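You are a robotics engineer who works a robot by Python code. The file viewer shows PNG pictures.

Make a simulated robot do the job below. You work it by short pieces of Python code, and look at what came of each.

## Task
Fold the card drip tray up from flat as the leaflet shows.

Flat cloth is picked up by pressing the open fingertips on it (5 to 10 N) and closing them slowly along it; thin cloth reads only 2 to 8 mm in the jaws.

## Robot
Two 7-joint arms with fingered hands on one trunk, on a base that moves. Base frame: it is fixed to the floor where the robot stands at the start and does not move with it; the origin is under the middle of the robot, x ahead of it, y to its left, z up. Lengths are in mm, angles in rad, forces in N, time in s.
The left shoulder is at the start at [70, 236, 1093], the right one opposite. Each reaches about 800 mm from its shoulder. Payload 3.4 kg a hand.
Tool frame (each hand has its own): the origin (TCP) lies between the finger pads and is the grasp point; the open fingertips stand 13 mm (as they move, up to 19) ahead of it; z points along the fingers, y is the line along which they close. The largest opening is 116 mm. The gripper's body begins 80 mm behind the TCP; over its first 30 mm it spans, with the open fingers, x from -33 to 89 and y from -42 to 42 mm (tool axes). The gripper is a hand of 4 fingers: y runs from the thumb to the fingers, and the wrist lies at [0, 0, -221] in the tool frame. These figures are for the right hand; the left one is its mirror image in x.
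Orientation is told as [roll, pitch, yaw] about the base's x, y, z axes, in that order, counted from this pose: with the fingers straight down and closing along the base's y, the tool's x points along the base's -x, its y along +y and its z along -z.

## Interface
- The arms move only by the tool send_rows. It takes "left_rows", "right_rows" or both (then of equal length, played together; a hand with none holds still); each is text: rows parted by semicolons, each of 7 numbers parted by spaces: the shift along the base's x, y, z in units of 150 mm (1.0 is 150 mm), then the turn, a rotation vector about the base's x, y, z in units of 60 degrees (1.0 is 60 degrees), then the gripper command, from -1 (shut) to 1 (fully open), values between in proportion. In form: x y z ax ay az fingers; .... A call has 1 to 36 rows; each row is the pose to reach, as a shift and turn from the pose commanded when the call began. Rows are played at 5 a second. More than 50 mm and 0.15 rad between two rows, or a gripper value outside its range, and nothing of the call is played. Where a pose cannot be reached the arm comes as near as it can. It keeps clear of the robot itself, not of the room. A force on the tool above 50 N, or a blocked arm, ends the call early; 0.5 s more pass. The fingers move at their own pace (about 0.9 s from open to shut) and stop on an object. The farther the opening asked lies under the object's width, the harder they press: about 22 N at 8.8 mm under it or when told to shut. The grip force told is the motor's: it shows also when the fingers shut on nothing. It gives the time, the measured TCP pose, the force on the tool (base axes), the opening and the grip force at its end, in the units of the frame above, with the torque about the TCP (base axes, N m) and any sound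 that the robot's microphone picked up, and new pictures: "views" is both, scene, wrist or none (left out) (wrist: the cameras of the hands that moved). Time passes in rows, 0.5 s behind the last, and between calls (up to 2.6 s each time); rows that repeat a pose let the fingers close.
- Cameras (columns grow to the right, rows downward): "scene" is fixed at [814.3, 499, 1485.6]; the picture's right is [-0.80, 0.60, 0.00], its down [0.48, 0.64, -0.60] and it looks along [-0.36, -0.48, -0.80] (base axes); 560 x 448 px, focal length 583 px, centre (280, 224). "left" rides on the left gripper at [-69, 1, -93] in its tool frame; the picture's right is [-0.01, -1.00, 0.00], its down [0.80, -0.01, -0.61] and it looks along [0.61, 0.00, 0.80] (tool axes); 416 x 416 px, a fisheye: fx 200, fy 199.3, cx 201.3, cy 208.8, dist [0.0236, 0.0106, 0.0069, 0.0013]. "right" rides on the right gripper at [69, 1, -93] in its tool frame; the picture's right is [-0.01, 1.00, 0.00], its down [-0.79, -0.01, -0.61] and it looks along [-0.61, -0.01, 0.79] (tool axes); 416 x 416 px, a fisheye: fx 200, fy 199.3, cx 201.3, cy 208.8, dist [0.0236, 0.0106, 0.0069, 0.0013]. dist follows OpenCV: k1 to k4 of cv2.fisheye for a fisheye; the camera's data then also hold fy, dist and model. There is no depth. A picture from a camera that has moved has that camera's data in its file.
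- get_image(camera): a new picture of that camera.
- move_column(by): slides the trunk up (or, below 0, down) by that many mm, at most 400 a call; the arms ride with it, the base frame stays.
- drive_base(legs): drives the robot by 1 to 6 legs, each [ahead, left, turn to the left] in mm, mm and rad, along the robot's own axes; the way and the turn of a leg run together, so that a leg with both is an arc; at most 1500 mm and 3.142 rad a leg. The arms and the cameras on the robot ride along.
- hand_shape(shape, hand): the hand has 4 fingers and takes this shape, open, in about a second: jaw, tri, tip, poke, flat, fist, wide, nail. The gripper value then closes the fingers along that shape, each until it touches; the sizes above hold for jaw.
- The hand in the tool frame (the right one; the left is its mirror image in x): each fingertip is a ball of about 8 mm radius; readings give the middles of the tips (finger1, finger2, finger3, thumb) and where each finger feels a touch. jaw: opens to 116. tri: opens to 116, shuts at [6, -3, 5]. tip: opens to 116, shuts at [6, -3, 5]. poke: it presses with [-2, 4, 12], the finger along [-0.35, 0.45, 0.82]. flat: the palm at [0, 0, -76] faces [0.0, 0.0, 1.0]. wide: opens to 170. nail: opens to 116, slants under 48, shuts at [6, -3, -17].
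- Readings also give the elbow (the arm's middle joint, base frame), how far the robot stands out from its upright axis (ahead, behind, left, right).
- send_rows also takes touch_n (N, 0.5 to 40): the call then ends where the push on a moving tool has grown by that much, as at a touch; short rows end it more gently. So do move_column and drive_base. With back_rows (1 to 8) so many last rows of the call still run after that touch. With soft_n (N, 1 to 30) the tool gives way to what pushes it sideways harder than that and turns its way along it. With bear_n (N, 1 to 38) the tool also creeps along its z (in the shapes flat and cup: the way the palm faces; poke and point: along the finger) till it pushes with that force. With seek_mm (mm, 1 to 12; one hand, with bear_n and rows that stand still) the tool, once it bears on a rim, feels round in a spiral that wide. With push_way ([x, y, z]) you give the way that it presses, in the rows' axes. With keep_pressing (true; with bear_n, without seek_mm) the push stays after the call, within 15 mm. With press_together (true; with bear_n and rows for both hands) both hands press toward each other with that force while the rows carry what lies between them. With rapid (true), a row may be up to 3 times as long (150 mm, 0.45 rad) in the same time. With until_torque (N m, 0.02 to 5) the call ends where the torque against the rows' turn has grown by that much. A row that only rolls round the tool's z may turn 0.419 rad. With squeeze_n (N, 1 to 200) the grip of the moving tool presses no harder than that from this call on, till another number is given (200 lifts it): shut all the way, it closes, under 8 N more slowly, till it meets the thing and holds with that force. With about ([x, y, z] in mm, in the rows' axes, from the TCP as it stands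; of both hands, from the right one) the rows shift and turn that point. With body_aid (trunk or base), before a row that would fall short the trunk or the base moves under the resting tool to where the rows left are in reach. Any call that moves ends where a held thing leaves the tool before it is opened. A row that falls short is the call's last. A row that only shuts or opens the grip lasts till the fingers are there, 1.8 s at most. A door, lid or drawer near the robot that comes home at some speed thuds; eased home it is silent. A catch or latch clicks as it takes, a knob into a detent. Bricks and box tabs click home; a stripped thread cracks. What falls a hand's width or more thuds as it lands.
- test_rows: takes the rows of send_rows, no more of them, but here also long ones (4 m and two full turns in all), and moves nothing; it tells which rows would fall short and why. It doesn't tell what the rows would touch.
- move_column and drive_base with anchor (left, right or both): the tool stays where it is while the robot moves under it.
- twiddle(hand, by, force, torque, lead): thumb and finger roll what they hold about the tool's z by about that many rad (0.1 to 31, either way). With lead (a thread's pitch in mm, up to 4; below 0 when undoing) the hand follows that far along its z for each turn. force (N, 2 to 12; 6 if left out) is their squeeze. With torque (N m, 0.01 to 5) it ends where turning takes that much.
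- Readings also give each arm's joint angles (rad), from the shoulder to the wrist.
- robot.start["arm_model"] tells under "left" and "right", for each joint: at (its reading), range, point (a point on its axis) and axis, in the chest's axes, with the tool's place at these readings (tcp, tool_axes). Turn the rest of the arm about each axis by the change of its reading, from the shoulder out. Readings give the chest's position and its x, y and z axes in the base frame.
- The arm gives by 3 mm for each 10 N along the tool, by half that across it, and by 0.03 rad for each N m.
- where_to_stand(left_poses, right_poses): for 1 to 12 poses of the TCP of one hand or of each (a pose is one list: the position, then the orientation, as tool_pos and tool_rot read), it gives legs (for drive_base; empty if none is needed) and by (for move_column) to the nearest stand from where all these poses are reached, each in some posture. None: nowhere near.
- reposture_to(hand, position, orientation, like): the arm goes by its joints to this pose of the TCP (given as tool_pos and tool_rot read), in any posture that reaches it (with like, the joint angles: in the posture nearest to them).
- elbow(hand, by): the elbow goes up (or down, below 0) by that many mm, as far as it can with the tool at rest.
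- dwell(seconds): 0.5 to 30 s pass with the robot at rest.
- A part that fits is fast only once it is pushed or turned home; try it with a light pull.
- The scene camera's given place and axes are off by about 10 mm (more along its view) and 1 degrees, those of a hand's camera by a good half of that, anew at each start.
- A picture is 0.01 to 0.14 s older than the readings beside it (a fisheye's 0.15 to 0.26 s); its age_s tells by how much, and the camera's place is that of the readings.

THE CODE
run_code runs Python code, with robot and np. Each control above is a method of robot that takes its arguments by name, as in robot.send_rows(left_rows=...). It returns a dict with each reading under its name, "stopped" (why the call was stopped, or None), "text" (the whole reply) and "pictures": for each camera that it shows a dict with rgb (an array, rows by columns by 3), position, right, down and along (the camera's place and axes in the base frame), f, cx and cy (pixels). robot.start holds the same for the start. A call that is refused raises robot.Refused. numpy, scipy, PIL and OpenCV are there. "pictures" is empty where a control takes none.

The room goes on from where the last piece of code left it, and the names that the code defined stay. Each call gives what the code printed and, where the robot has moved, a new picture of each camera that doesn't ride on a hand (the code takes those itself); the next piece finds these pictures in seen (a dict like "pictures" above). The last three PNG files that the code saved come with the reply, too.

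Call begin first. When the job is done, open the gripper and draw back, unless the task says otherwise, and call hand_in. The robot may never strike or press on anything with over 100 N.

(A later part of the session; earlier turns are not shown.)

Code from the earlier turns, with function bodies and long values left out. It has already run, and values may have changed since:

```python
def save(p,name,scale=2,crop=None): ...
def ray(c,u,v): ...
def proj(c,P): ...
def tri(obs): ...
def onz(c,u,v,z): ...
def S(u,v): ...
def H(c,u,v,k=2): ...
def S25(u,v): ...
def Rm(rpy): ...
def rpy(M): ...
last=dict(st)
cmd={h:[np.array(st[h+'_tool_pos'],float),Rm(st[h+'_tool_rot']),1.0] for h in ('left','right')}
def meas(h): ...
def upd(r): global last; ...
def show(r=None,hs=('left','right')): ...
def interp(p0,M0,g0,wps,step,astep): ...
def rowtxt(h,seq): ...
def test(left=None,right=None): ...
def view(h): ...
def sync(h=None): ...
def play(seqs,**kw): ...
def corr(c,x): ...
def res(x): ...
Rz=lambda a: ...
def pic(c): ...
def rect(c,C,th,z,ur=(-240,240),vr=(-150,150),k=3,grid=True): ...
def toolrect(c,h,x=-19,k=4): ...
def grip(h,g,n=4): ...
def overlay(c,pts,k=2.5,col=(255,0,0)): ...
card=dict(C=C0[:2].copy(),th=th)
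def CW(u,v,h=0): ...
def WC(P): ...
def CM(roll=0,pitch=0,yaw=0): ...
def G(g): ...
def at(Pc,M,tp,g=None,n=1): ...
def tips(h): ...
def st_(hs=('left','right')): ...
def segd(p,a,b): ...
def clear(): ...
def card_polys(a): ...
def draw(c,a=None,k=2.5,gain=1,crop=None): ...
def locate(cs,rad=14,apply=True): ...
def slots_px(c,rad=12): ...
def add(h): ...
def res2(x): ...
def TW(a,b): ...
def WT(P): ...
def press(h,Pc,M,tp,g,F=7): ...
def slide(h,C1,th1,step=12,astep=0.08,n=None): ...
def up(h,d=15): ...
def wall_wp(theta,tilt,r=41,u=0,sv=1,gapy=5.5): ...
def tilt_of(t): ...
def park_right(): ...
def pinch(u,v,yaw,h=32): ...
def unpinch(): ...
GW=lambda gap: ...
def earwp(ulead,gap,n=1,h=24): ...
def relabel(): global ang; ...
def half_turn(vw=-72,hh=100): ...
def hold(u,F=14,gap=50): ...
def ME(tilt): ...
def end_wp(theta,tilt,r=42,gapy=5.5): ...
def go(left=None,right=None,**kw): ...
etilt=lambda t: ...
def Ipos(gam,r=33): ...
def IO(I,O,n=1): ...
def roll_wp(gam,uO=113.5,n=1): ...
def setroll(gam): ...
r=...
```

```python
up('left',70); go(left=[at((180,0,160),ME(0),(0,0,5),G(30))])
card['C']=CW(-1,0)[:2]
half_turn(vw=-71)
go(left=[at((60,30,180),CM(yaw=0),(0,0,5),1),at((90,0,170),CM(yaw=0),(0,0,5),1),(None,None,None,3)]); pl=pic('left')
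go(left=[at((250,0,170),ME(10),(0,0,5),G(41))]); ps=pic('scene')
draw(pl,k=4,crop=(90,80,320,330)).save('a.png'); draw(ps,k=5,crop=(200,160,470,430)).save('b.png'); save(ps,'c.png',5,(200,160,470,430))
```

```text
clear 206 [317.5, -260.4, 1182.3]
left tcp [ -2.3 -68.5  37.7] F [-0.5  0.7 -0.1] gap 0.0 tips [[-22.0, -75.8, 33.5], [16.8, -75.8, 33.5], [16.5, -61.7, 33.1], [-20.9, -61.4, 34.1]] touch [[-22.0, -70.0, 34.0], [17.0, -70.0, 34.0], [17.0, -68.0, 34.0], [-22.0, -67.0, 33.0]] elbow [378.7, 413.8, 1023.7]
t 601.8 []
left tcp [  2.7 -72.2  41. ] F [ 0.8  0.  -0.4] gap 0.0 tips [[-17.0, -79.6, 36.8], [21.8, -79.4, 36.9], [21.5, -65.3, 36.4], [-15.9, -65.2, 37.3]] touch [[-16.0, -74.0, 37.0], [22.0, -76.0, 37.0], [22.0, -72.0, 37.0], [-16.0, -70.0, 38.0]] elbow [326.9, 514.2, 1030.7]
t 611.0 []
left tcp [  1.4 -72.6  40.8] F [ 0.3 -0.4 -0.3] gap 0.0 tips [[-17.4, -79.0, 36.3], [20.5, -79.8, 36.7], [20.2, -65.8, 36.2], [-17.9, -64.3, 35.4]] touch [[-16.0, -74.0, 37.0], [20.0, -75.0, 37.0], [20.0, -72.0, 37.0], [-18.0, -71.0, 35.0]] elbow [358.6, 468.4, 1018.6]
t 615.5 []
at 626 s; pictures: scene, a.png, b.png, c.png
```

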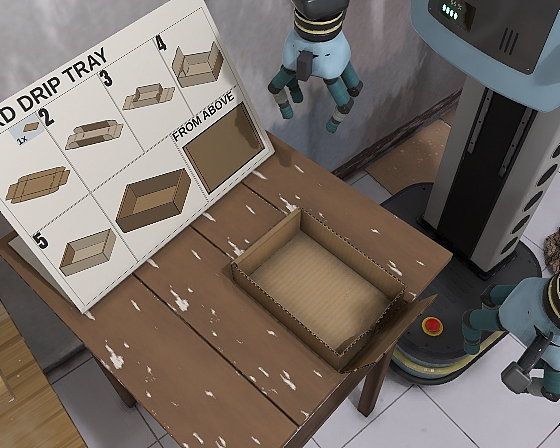

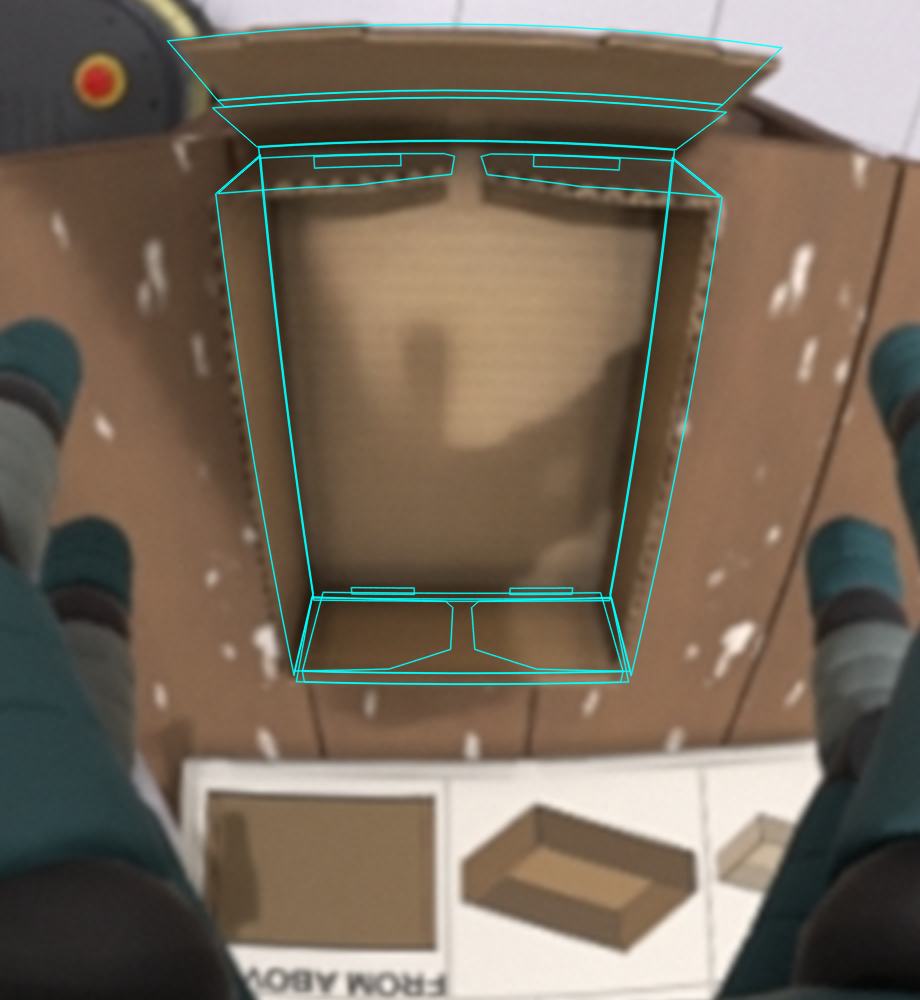

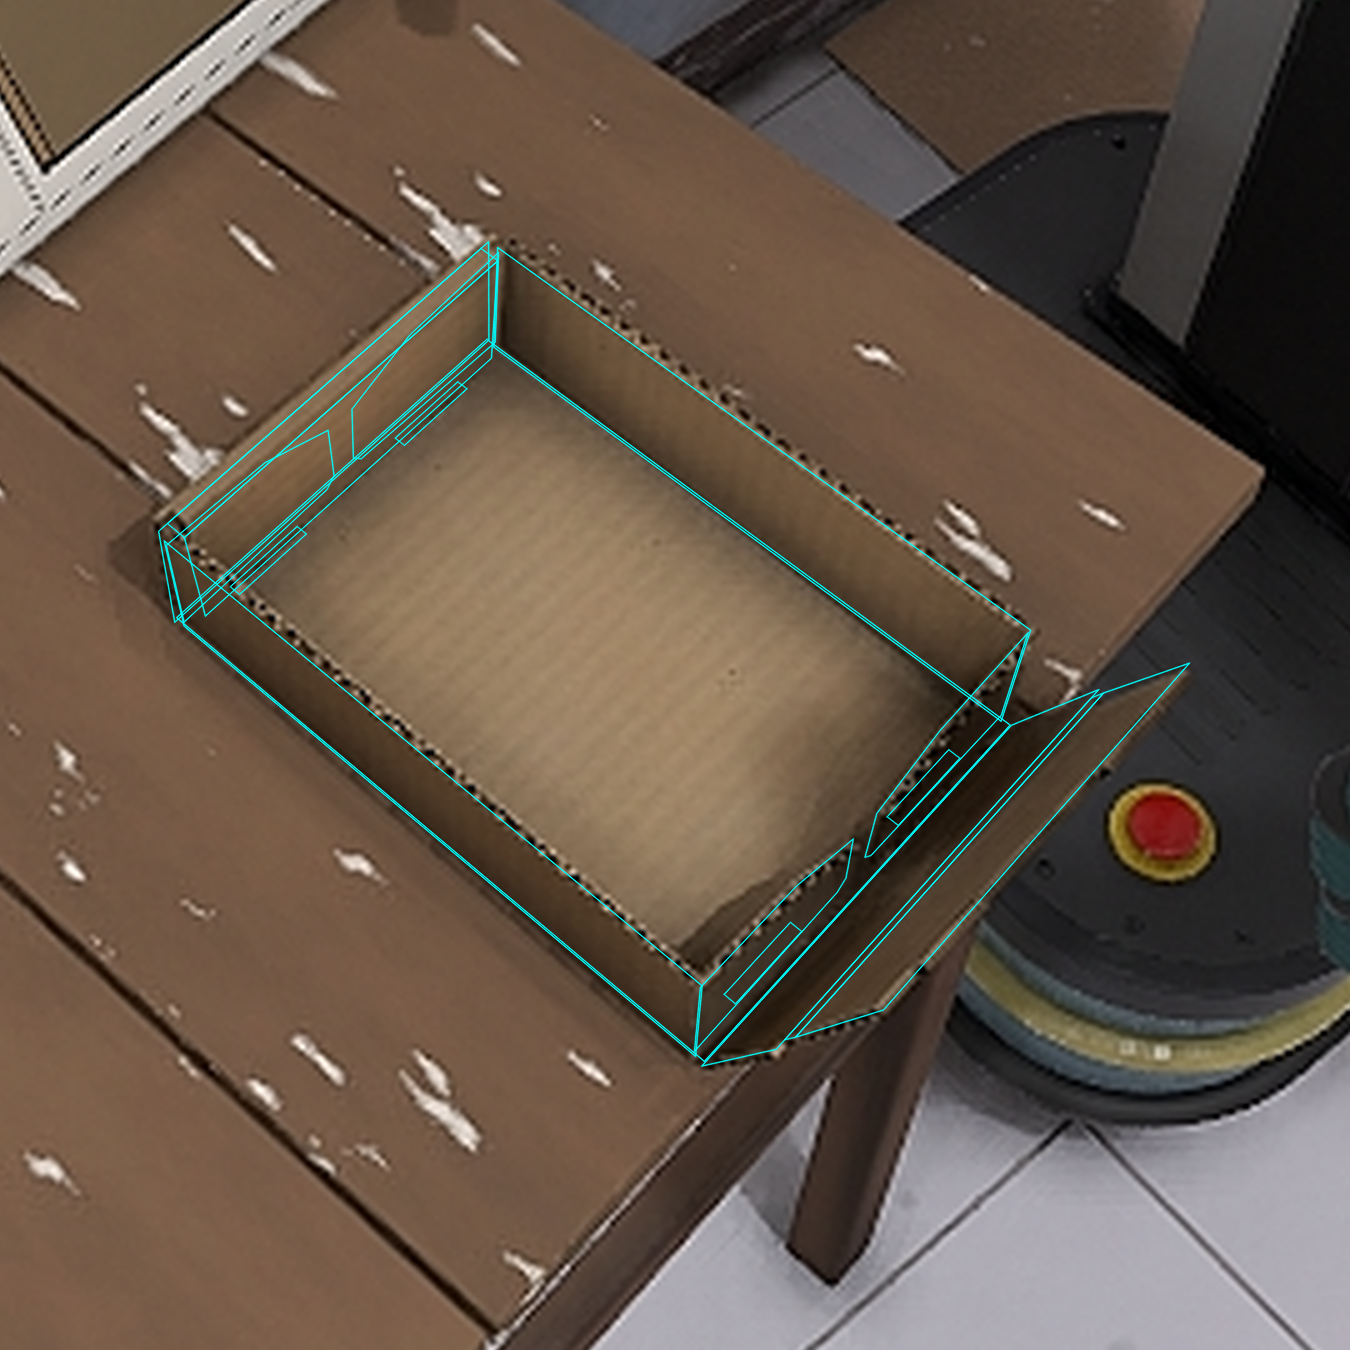

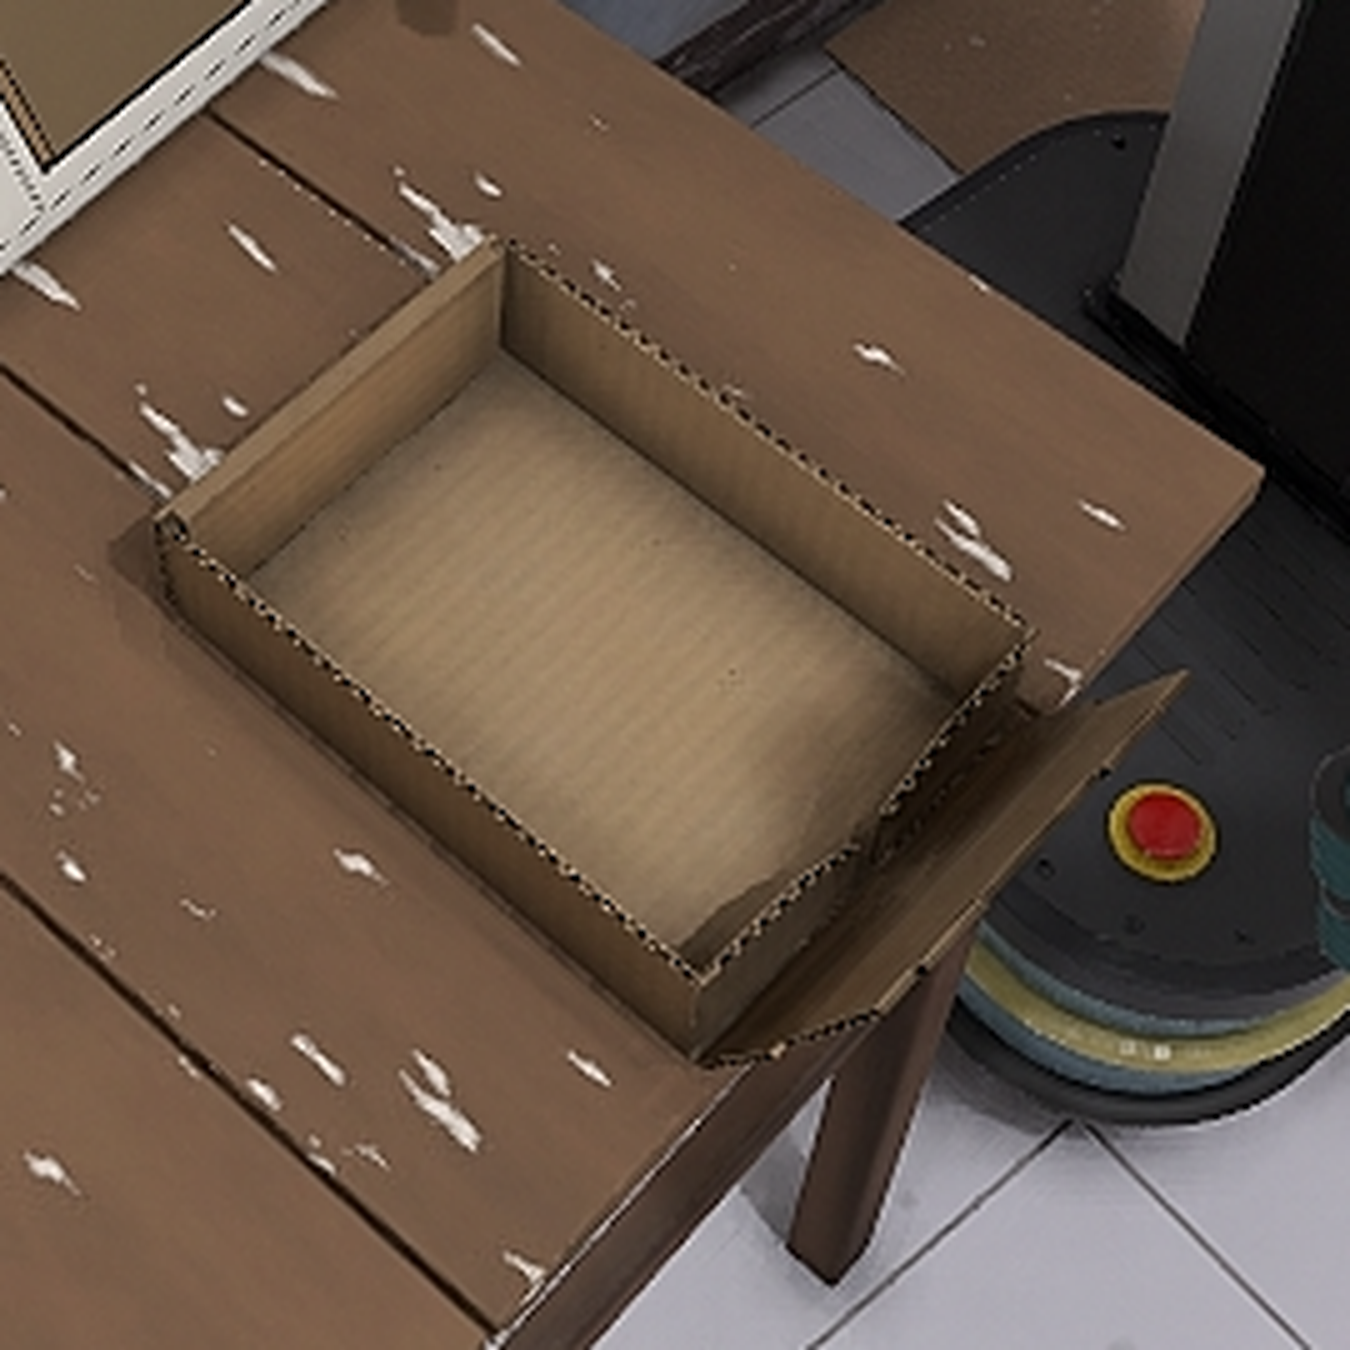

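```python
card['C']=CW(-2,1.3)[:2]; card['th']-=np.radians(0.7)
hold(-28)
pre=IO((170,86),(180,30))
go(left=[at((230,0,110),ME(50),(0,0,5),G(41)),pre,(None,None,None,2)],squeeze_n=30)
go(left=[roll_wp(0),(None,None,None,2)],step=6); st_(['left'])
for g in [30,60,90]:
    go(left=[roll_wp(g-15,uO=114.5),roll_wp(g,uO=114.5),(None,None,None,2)],step=4,astep=0.07); print(g,end=' '); st_(['left'])
    assert np.linalg.norm(last['left_contact_force'])<9
for g in [100,110,125,138,150]:
    go(left=[roll_wp(g,uO=114.5),(None,None,None,3)],step=4,astep=0.07); print(g,end=' '); st_(['left'])
    assert np.linalg.norm(last['left_contact_force'])<9
setroll(147); save(pic('left'),'b.png',2.5); draw(pic('right'),gain=1.6).save('c.png')
```

```text
pressed h 3.2 F 13.3
right tcp [-29.5  -1.3  13.3] F [-2.5 -0.2 13.3] gap 50.9 tips [[3.3, 17.6, 9.7], [3.2, -20.5, 8.3], [-62.7, -20.5, 8.5], [-63.4, 17.1, 8.8]] touch [[7.0, 18.0, -0.0], [7.0, -19.0, -0.0], [-65.0, -19.0, 0.0], [-67.0, 19.0, -0.0]] elbow [383.7, -85.2, 1070.4]
t 632.6 []
clear 205 187 166
left tcp [120.6   2.7  64.1] F [0.6 0.1 0.3] gap 41.0 tips [[122.0, -17.0, 35.0], [121.0, 22.2, 34.2], [110.2, 22.2, 90.5], [110.9, -17.2, 92.3]] touch [None, None, [101.0, 26.0, 92.0], None] elbow [214.6, 590.7, 981.9]
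t 639.2 []
30 left tcp [108.    2.5  65.5] F [3.  0.  0.9] gap 40.9 tips [[115.5, -17.0, 37.2], [114.8, 22.2, 36.5], [92.0, 22.0, 90.7], [92.1, -16.7, 89.6]] touch [None, None, [83.0, 22.0, 90.0], None] elbow [213.7, 593.8, 1002.4]
t 641.5 []
60 left tcp [97.2  3.5 65.5] F [2.5 1.  0.8] gap 41.5 tips [[114.3, -16.0, 41.7], [113.9, 23.2, 40.9], [74.2, 22.3, 82.1], [74.2, -15.7, 83.9]] touch [None, None, [66.0, 22.0, 77.0], None] elbow [227.4, 588.3, 1027.3]
t 643.7 []
90 left tcp [90.1  1.7 57.5] F [-0.7  0.7  2.1] gap 41.8 tips [[113.7, -17.8, 40.3], [113.7, 21.4, 39.2], [62.6, 21.3, 67.5], [62.7, -16.2, 67.4]] touch [None, None, None, [57.0, -19.0, 61.0]] elbow [263.2, 571.3, 1043.2]
t 645.8 []
100 left tcp [89.6  3.2 51.3] F [-1.5 -0.2  1.5] gap 41.1 tips [[114.2, -16.4, 35.6], [114.2, 22.8, 34.4], [61.5, 22.7, 59.6], [61.5, -16.3, 58.6]] touch [None, None, [63.0, 22.0, 51.0], [61.0, -15.0, 52.0]] elbow [271.3, 561.9, 1050.9]
t 647.4 []
110 left tcp [87.8  1.1 45.5] F [ 1.1 -0.8  1. ] gap 41.2 tips [[112.7, -18.5, 30.1], [112.8, 20.8, 29.2], [59.7, 20.6, 53.4], [60.5, -17.1, 52.1]] touch [None, None, [62.0, 20.0, 46.0], [62.0, -17.0, 46.0]] elbow [274.1, 562.0, 1049.5]
t 649.0 []
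125 left tcp [90.8  2.5 39.4] F [ 1.5 -0.2  2. ] gap 37.3 tips [[114.1, -16.9, 28.3], [113.7, 21.6, 27.2], [64.0, 21.8, 43.2], [65.0, -15.8, 43.6]] touch [None, None, [67.0, 21.0, 36.0], [68.0, -15.0, 36.0]] elbow [289.5, 552.3, 1050.0]
t 650.7 []
138 left tcp [89.6  2.2 35.4] F [0.3 0.2 3.9] gap 34.0 tips [[111.8, -17.2, 27.1], [111.3, 21.3, 27.3], [66.8, 20.4, 35.4], [64.9, -16.9, 35.5]] touch [None, [105.0, 22.0, 27.0], [70.0, 21.0, 30.0], [69.0, -16.0, 29.0]] elbow [306.0, 537.6, 1054.9]
t 652.3 []
150 left tcp [93.6  2.2 32.1] F [2.3 1.1 2.6] gap 29.1 tips [[111.8, -16.7, 27.7], [113.1, 20.6, 27.4], [73.1, 21.2, 30.3], [73.1, -17.1, 29.4]] touch [[106.0, -17.0, 27.0], [106.0, 22.0, 27.0], [79.0, 20.0, 26.0], [78.0, -17.0, 25.0]] elbow [318.1, 522.3, 1060.4]
t 654.0 []
at 654 s; pictures: scene, b.png, c.png
```

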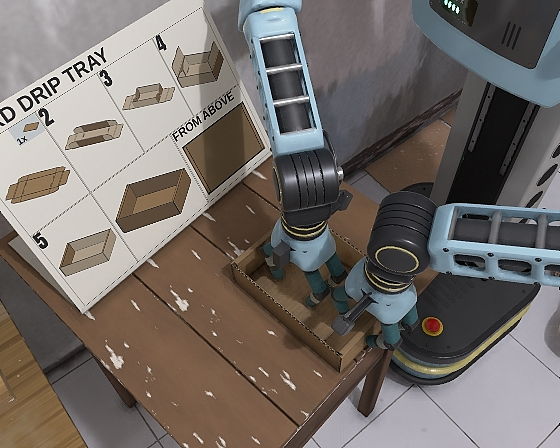

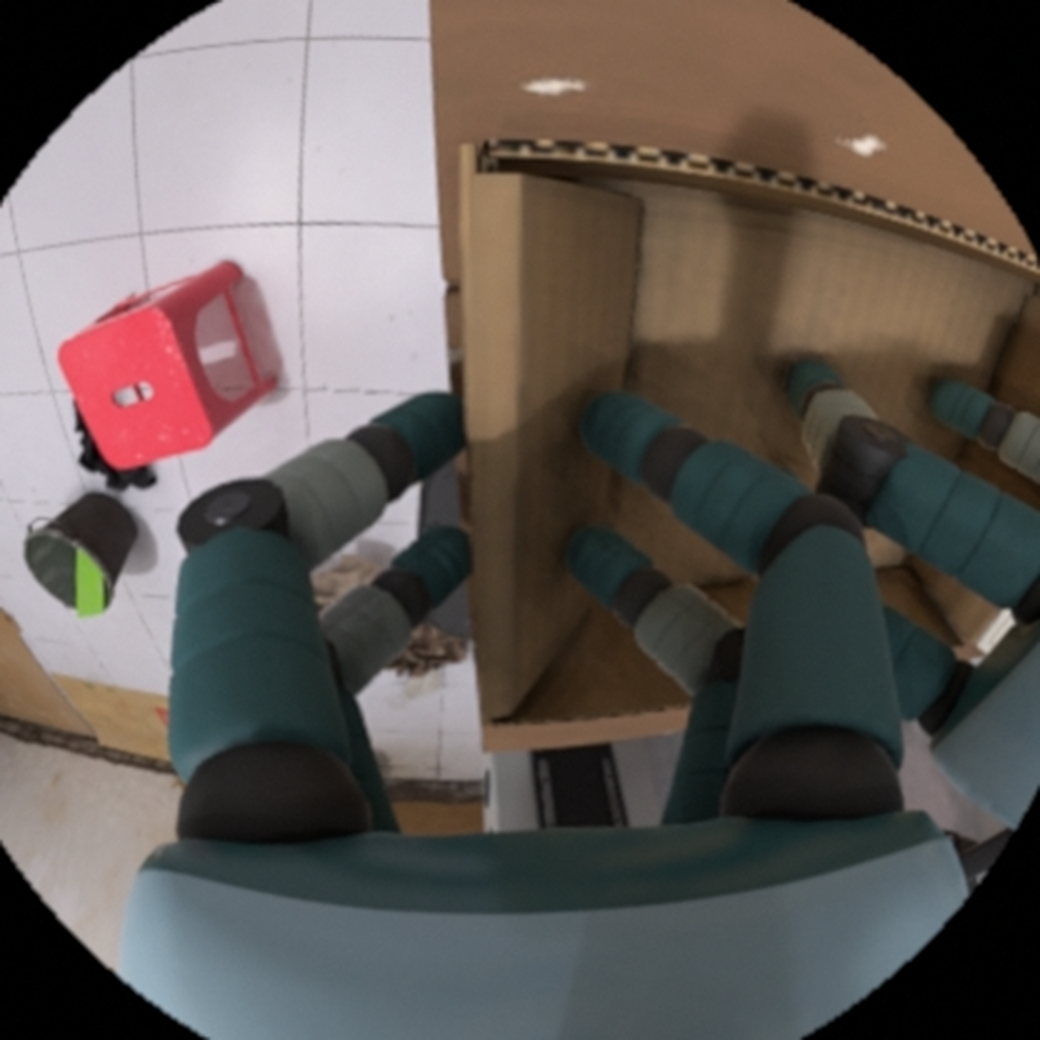

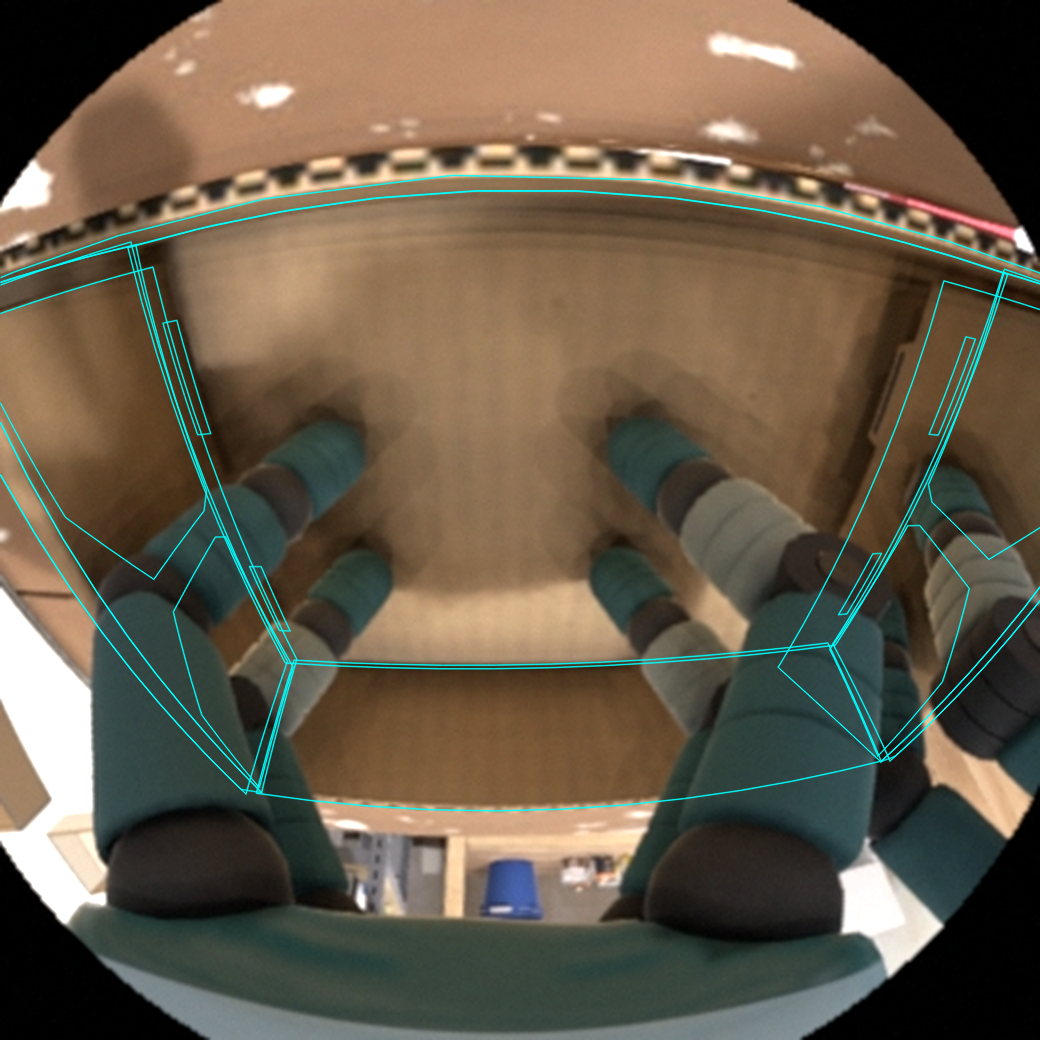

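```python
for I,O in [((78,27),(116,27)),((83,28.5),(116,28.5)),((87,30),(116,30)),((90.5,31),(116,31))]:
    go(left=[IO(I,O,2),(None,None,None,4)],step=3,astep=0.07); st_(['left']); print(last['left_grip_force'])
save(pic('left'),'b.png',2.5); save(np.clip(pic('right')['rgb']*1.7,0,255).astype(np.uint8),'c.png',2.5)
```

```text
left tcp [96.4  2.8 33. ] F [ 1.6 -0.2  0.3] gap 26.0 tips [[112.7, -16.4, 30.5], [112.4, 21.8, 29.9], [80.5, 21.7, 29.7], [78.5, -16.1, 29.9]] touch [[105.0, -17.0, 31.0], [107.0, 22.0, 30.0], [86.0, 22.0, 28.0], [85.0, -16.0, 27.0]] elbow [327.6, 515.6, 1064.8]
t 656.1 []
9.5
left tcp [97.6  2.8 32.4] F [ 0.6  0.9 -0.2] gap 21.0 tips [[111.4, -15.8, 29.0], [111.9, 21.5, 29.7], [84.0, 21.6, 29.6], [82.9, -16.9, 30.0]] touch [[107.0, -16.0, 29.0], [107.0, 21.0, 29.0], [89.0, 22.0, 27.0], [88.0, -16.0, 28.0]] elbow [325.0, 516.1, 1066.2]
t 658.0 []
9.7
left tcp [98.1  1.7 33.3] F [-3.4 -0.7  0.1] gap 20.7 tips [[110.8, -16.7, 31.3], [111.1, 20.6, 30.3], [84.6, 20.5, 30.5], [84.2, -17.3, 30.0]] touch [[106.0, -17.0, 32.0], [106.0, 21.0, 30.0], [90.0, 21.0, 30.0], [88.0, -17.0, 28.0]] elbow [325.8, 517.2, 1066.2]
t 659.8 []
18.8
left tcp [100.9   2.2  34.3] F [-5.4 -1.   0. ] gap 20.2 tips [[113.5, -16.2, 32.3], [113.8, 21.1, 31.3], [87.3, 21.0, 31.5], [86.9, -16.8, 31.0]] touch [[108.0, -17.0, 33.0], [109.0, 22.0, 32.0], [91.0, 21.0, 30.0], [91.0, -17.0, 30.0]] elbow [322.4, 520.1, 1063.3]
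t 661.2 []
22.1
at 661 s; pictures: scene, b.png, c.png
```

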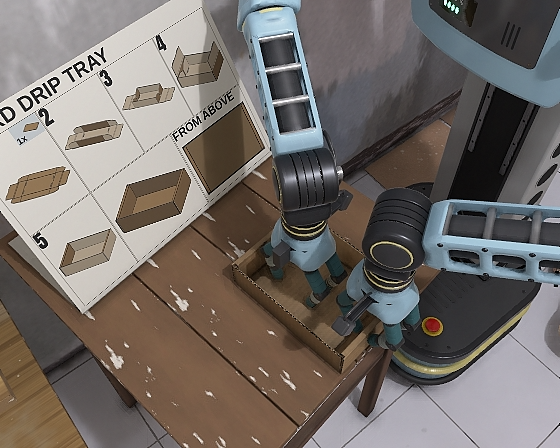

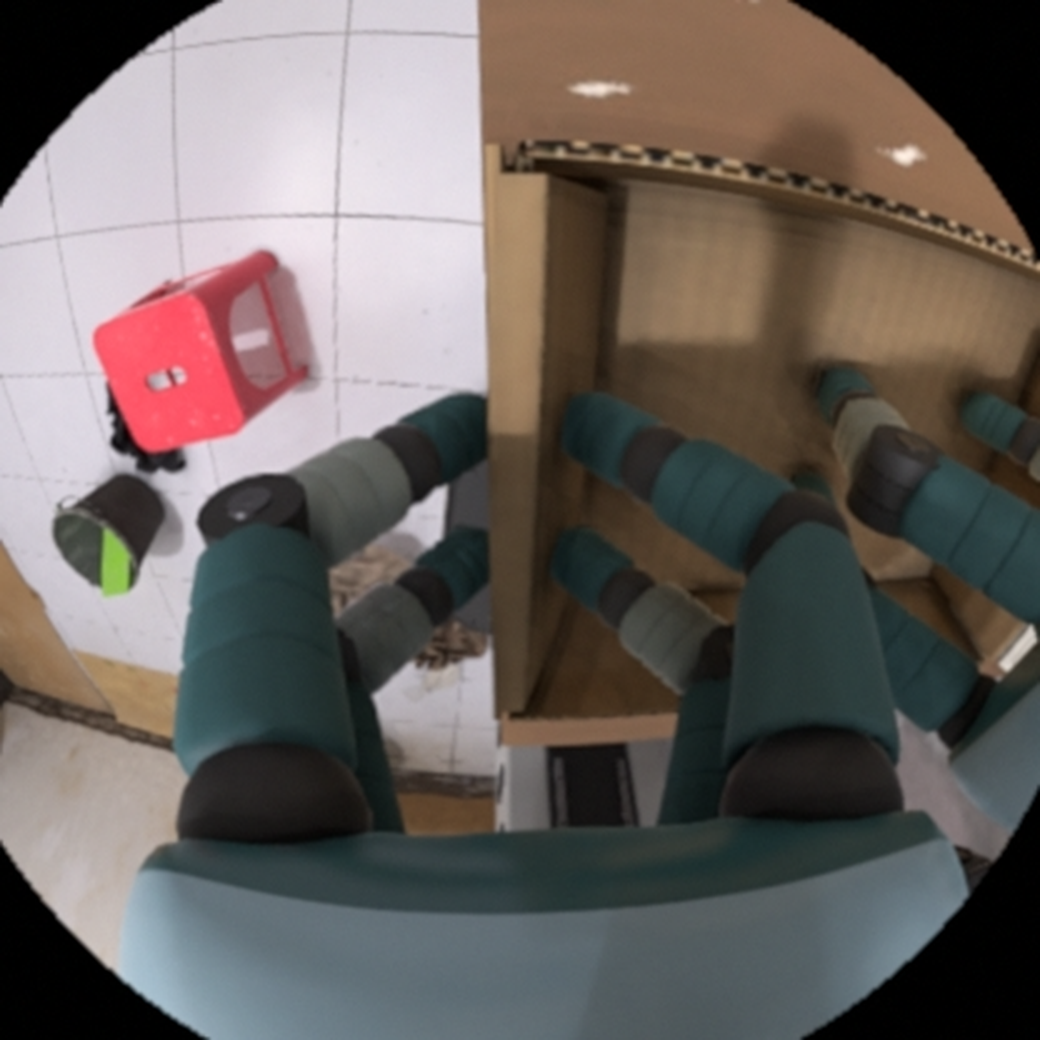

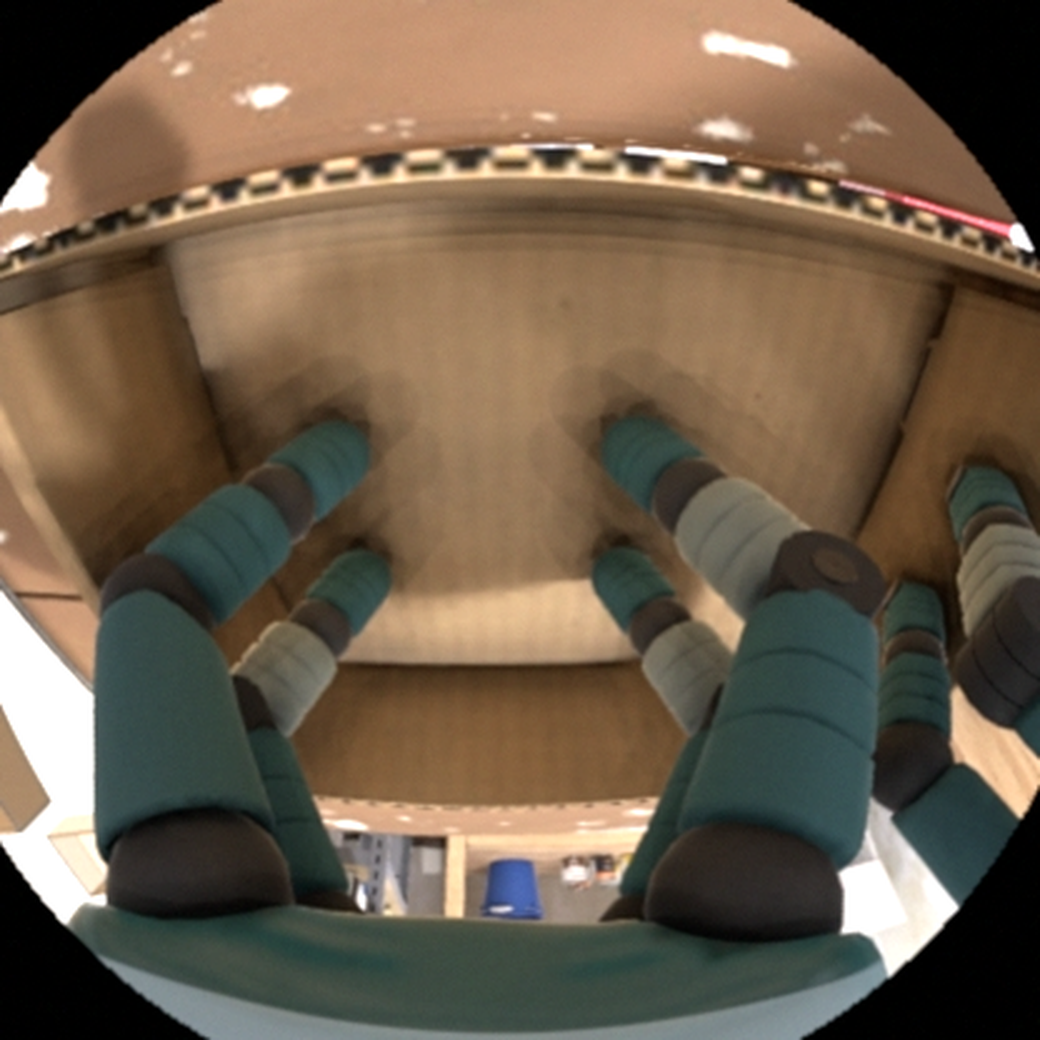

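```python
def sandwich():
    t=last.get('left_touch'); T=np.array(last['left_fingertips']); return round((T[0,1]+T[1,1]-T[2,1]-T[3,1])/2,1)
for i in range(5):
    go(left=[(cmd['left'][0]+[0,0,1.5]+Rz(card['th'])@np.array([-0.7,0,0]),None,None,1),(None,None,None,4)]); st_(['left']); print(last['left_grip_force'],sandwich())
    if sandwich()<22 or last['left_contact_force'][2]<-4: break
st_(['right'])
save(pic('left'),'b.png',2.5); save(np.clip(pic('right')['rgb']*1.7,0,255).astype(np.uint8),'c.png',2.5)
```

```text
left tcp [101.6   2.4  35.1] F [-4.7 -0.  -1.1] gap 20.2 tips [[113.4, -17.1, 33.1], [114.5, 21.3, 32.1], [88.0, 21.2, 32.3], [87.6, -16.6, 31.8]] touch [[110.0, -17.0, 33.0], [110.0, 21.0, 32.0], [92.0, 22.0, 32.0], [91.0, -16.0, 31.0]] elbow [323.6, 520.0, 1064.7]
t 662.5 []
22.0 26.2
left tcp [99.5  2.5 36.8] F [-0.9 -0.9 -0.9] gap 19.3 tips [[111.4, -17.0, 34.8], [110.9, 21.6, 33.8], [86.6, 21.6, 34.9], [87.0, -16.1, 34.4]] touch [[107.0, -17.0, 35.0], [107.0, 21.0, 33.0], [92.0, 22.0, 33.0], [91.0, -16.0, 33.0]] elbow [325.2, 518.0, 1063.4]
t 663.8 []
21.9 24.4
left tcp [100.8   1.1  37.3] F [ 4.2 -1.4 -3.3] gap 17.1 tips [[110.3, -18.3, 36.1], [111.3, 20.3, 35.0], [90.3, 20.1, 36.4], [91.9, -17.3, 34.8]] touch [[106.0, -18.0, 36.0], [107.0, 21.0, 35.0], [97.0, 20.0, 37.0], [96.0, -18.0, 36.0]] elbow [327.2, 517.3, 1066.7]
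t 665.4 []
20.7 19.7
right tcp [-27.7  -1.1  13.7] F [-3.1  1.  19.2] gap 51.1 tips [[5.1, 17.8, 8.4], [5.6, -20.5, 9.4], [-59.9, -20.0, 8.9], [-61.0, 17.2, 8.2]] touch [[9.0, 18.0, 2.0], [9.0, -18.0, 1.0], None, [-64.0, 19.0, 0.0]] elbow [384.8, -82.9, 1080.1]
t 665.4 []
at 665 s; pictures: scene, b.png, c.png
```

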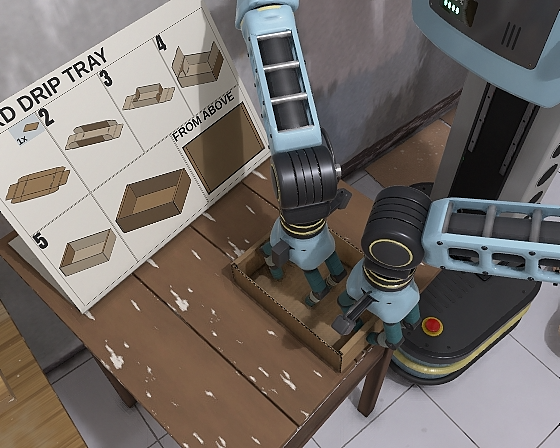

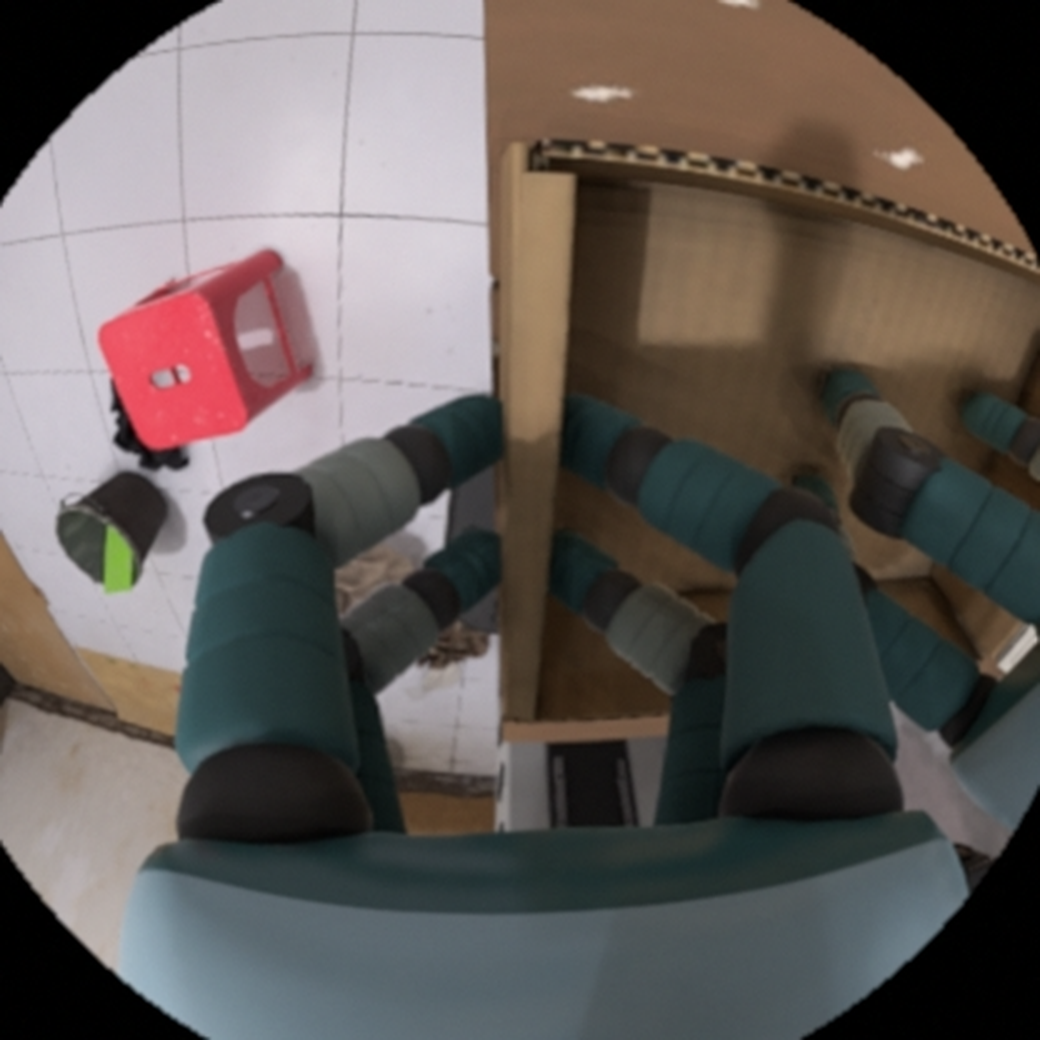

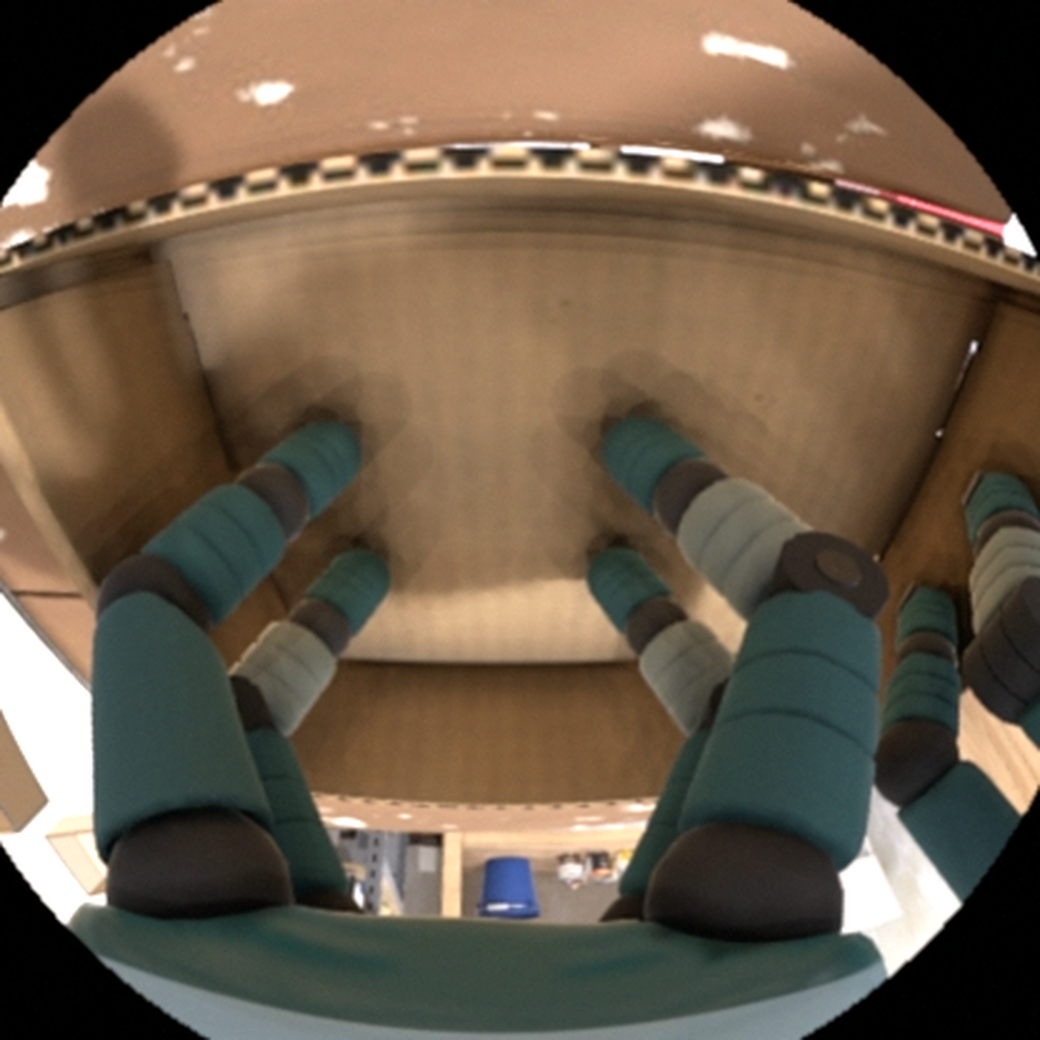

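```python
for dh in [-2,-2,-2]:
    r=go(left=[(cmd['left'][0]+[0,0,dh]+Rz(card['th'])@np.array([0.5,0,0]),None,None,1),(None,None,None,4)]); st_(['left'])
    if last['left_contact_force'][2]>4: break
go(left=[(cmd['left'][0]+[0,0,2],None,None,1)])
for g in [21,30,40]:
    go(left=[(None,None,G(g),2),(None,None,None,4)]); st_(['left'])
save(pic('left'),'b.png',2.5); save(np.clip(pic('right')['rgb']*1.7,0,255).astype(np.uint8),'c.png',2.5)
```

```text
left tcp [102.1   1.5  35.5] F [ 3.2 -0.1 -1.8] gap 17.1 tips [[111.6, -18.0, 34.3], [112.6, 20.6, 33.1], [91.6, 20.5, 34.6], [93.2, -16.9, 33.1]] touch [[107.0, -18.0, 34.0], [107.0, 21.0, 34.0], [98.0, 20.0, 34.0], [97.0, -18.0, 34.0]] elbow [324.6, 517.4, 1068.3]
t 666.7 []
left tcp [102.7   0.8  34.9] F [ 4.4 -0.7 -0.9] gap 17.1 tips [[112.2, -18.7, 33.7], [113.2, 19.9, 32.5], [92.2, 19.8, 34.0], [93.8, -17.6, 32.5]] touch [[109.0, -18.0, 33.0], [107.0, 20.0, 33.0], [98.0, 19.0, 34.0], [98.0, -18.0, 33.0]] elbow [323.5, 518.9, 1064.0]
t 668.3 []
left tcp [101.7   1.6  32.7] F [ 2.9 -0.7  0.1] gap 16.9 tips [[111.2, -17.9, 31.5], [112.2, 20.7, 30.3], [91.2, 20.6, 31.8], [92.8, -16.8, 30.3]] touch [[106.0, -17.0, 32.0], [107.0, 21.0, 31.0], [96.0, 20.0, 32.0], [96.0, -17.0, 30.0]] elbow [325.4, 520.4, 1063.2]
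t 669.9 []
SOUND ['heard: click, click']
left tcp [101.3   2.   36.3] F [ 2.1  0.6 -1.5] gap 21.7 tips [[113.1, -17.5, 35.2], [113.7, 21.0, 34.3], [89.4, 21.8, 34.7], [88.0, -15.8, 34.8]] touch [[106.0, -17.0, 36.0], [108.0, 21.0, 35.0], None, None] elbow [324.8, 516.3, 1065.8]
t 673.0 ['heard: click, click']
SOUND ['heard: click, click']
left tcp [99.9  1.4 37.4] F [ 0.1 -0.7 -0.8] gap 29.4 tips [[122.6, -17.9, 32.7], [122.5, 20.0, 32.6], [76.9, 20.1, 32.7], [76.8, -16.8, 32.1]] touch None elbow [324.8, 516.3, 1065.8]
t 675.1 ['heard: click, click']
left tcp [100.    1.5  37.4] F [-0.2 -0.3 -0.3] gap 39.0 tips [[128.0, -17.9, 32.2], [128.7, 20.2, 32.2], [72.1, 20.7, 33.2], [71.7, -16.4, 32.1]] touch None elbow [324.8, 516.3, 1065.8]
t 677.2 []
at 677 s; pictures: scene, b.png, c.png
```

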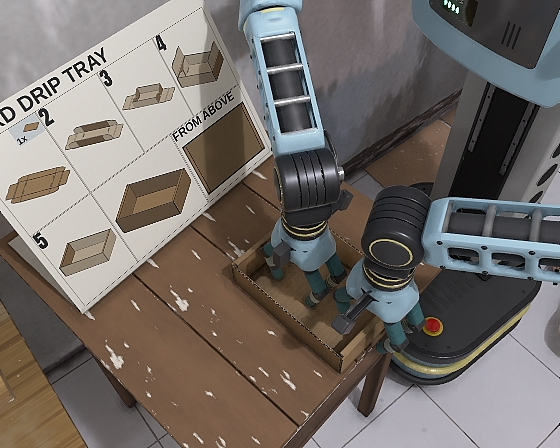

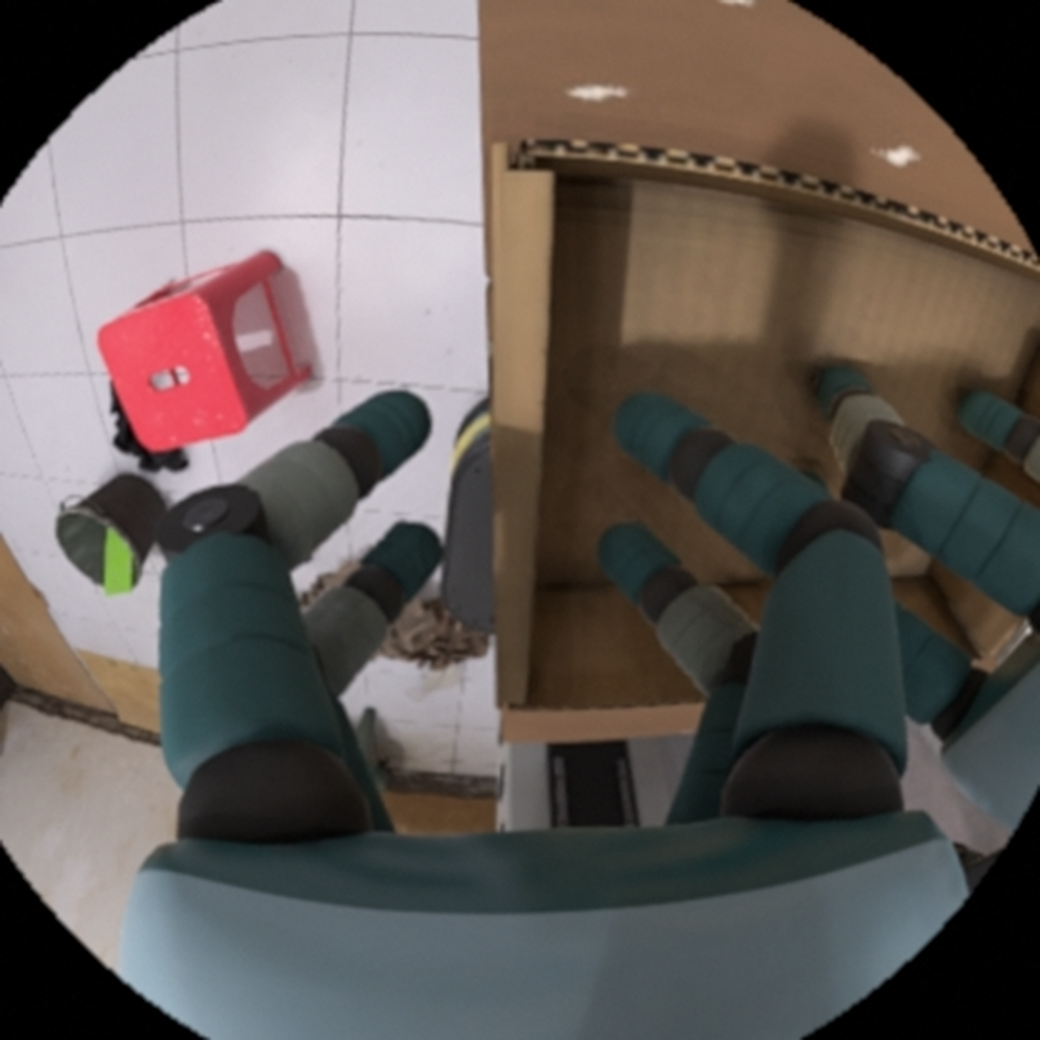

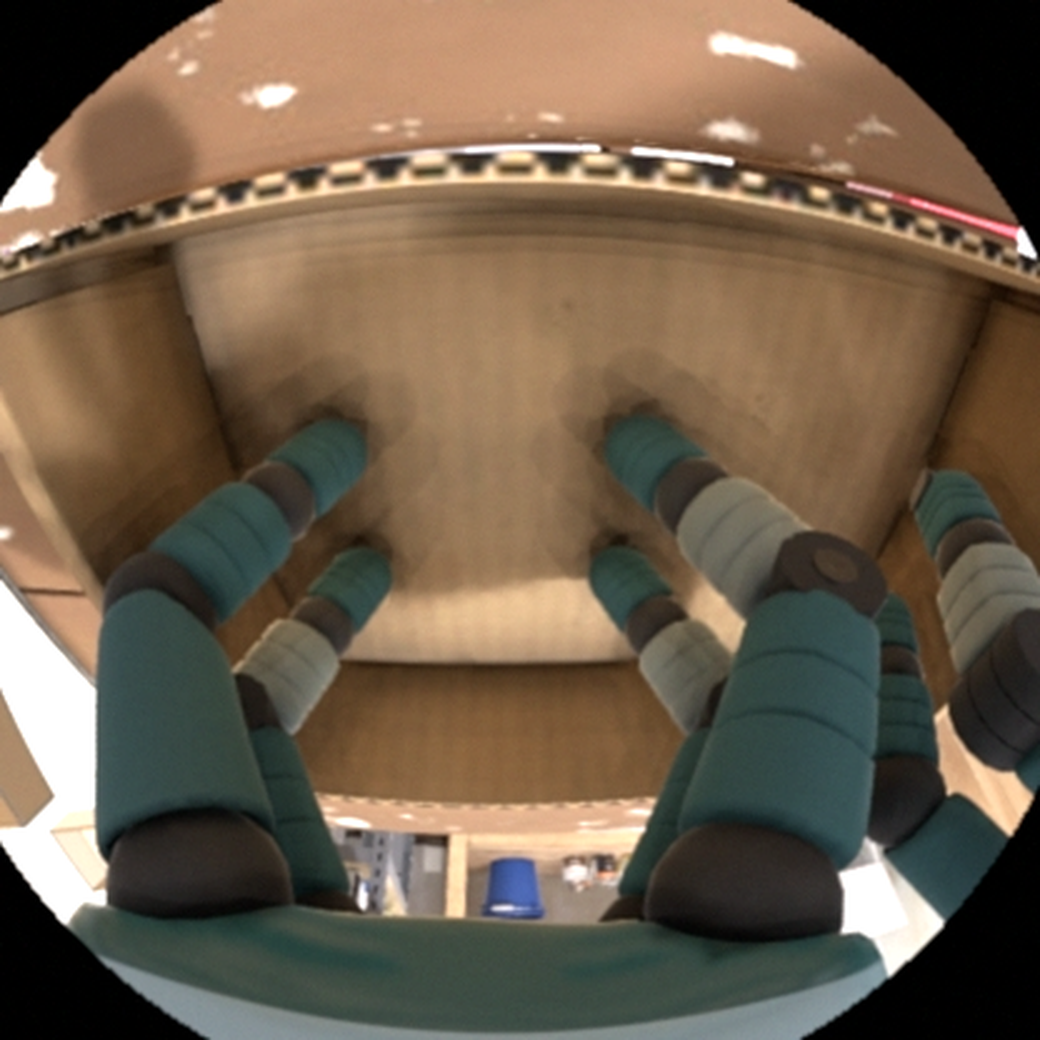

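```python
up('left',70); go(left=[at((180,0,160),ME(0),(0,0,5),G(30))])
card['C']=CW(2,0)[:2]; setroll(180)
up('right',110); park_right()
go(left=[at((60,-60,160),CM(yaw=-130),(0,0,5),G(30)),at((0,-70,130),CM(yaw=-180),(0,0,5),G(30))])
pinch(0,-70,-180); up('left',3)
slide('left',np.array([530.,137.]),np.radians(184.6),astep=0.06); st_(['left'])
up('left',-3); unpinch(); relabel()
go(left=[at((10,0,110),CM(),(0,0,5),1),at((10,0,95),CM(),(0,0,5),1),(None,None,None,3)]); p1=pic('left')
go(left=[at((60,20,150),CM(),(0,0,5),1),at((60,0,170),CM(pitch=10),(0,0,5),1),(None,None,None,3)]); p2=pic('left')
go(left=[([470,360,920],Rm([0,0,0]),1)]); upd(robot.dwell(seconds=10)); print([l for l in last['text'].split('\n') if 'heard' in l])
ps=pic('scene')
save(np.clip(p1['rgb']*1.2,0,255).astype(np.uint8),'a.png',2.5); draw(p2,k=4,crop=(90,30,320,300)).save('b.png'); save(ps,'c.png',5.5,(190,170,410,390))
```

```text
clear 209 [321.0, -257.8, 1189.7]
left tcp [ -2.7 -68.2  37.8] F [-0.  -0.3 -0.1] gap 0.0 tips [[-21.3, -74.8, 33.2], [16.1, -75.6, 32.9], [15.6, -60.9, 33.8], [-20.8, -62.2, 33.3]] touch [[-22.0, -69.0, 34.0], [15.0, -70.0, 34.0], [17.0, -67.0, 34.0], [-20.0, -67.0, 33.0]] elbow [382.5, 410.7, 1048.6]
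t 692.2 []
left tcp [  2.1 -68.9  40.2] F [-0.5  0.1 -0.3] gap 0.0 tips [[-16.5, -75.4, 35.6], [20.9, -76.5, 35.3], [20.4, -61.8, 36.2], [-16.0, -62.8, 35.7]] touch [[-17.0, -71.0, 36.0], [21.0, -71.0, 36.0], [21.0, -68.0, 36.0], [-16.0, -69.0, 36.0]] elbow [365.7, 457.1, 1057.6]
t 698.8 []
[]
at 718 s; pictures: scene, a.png, b.png, c.png
```

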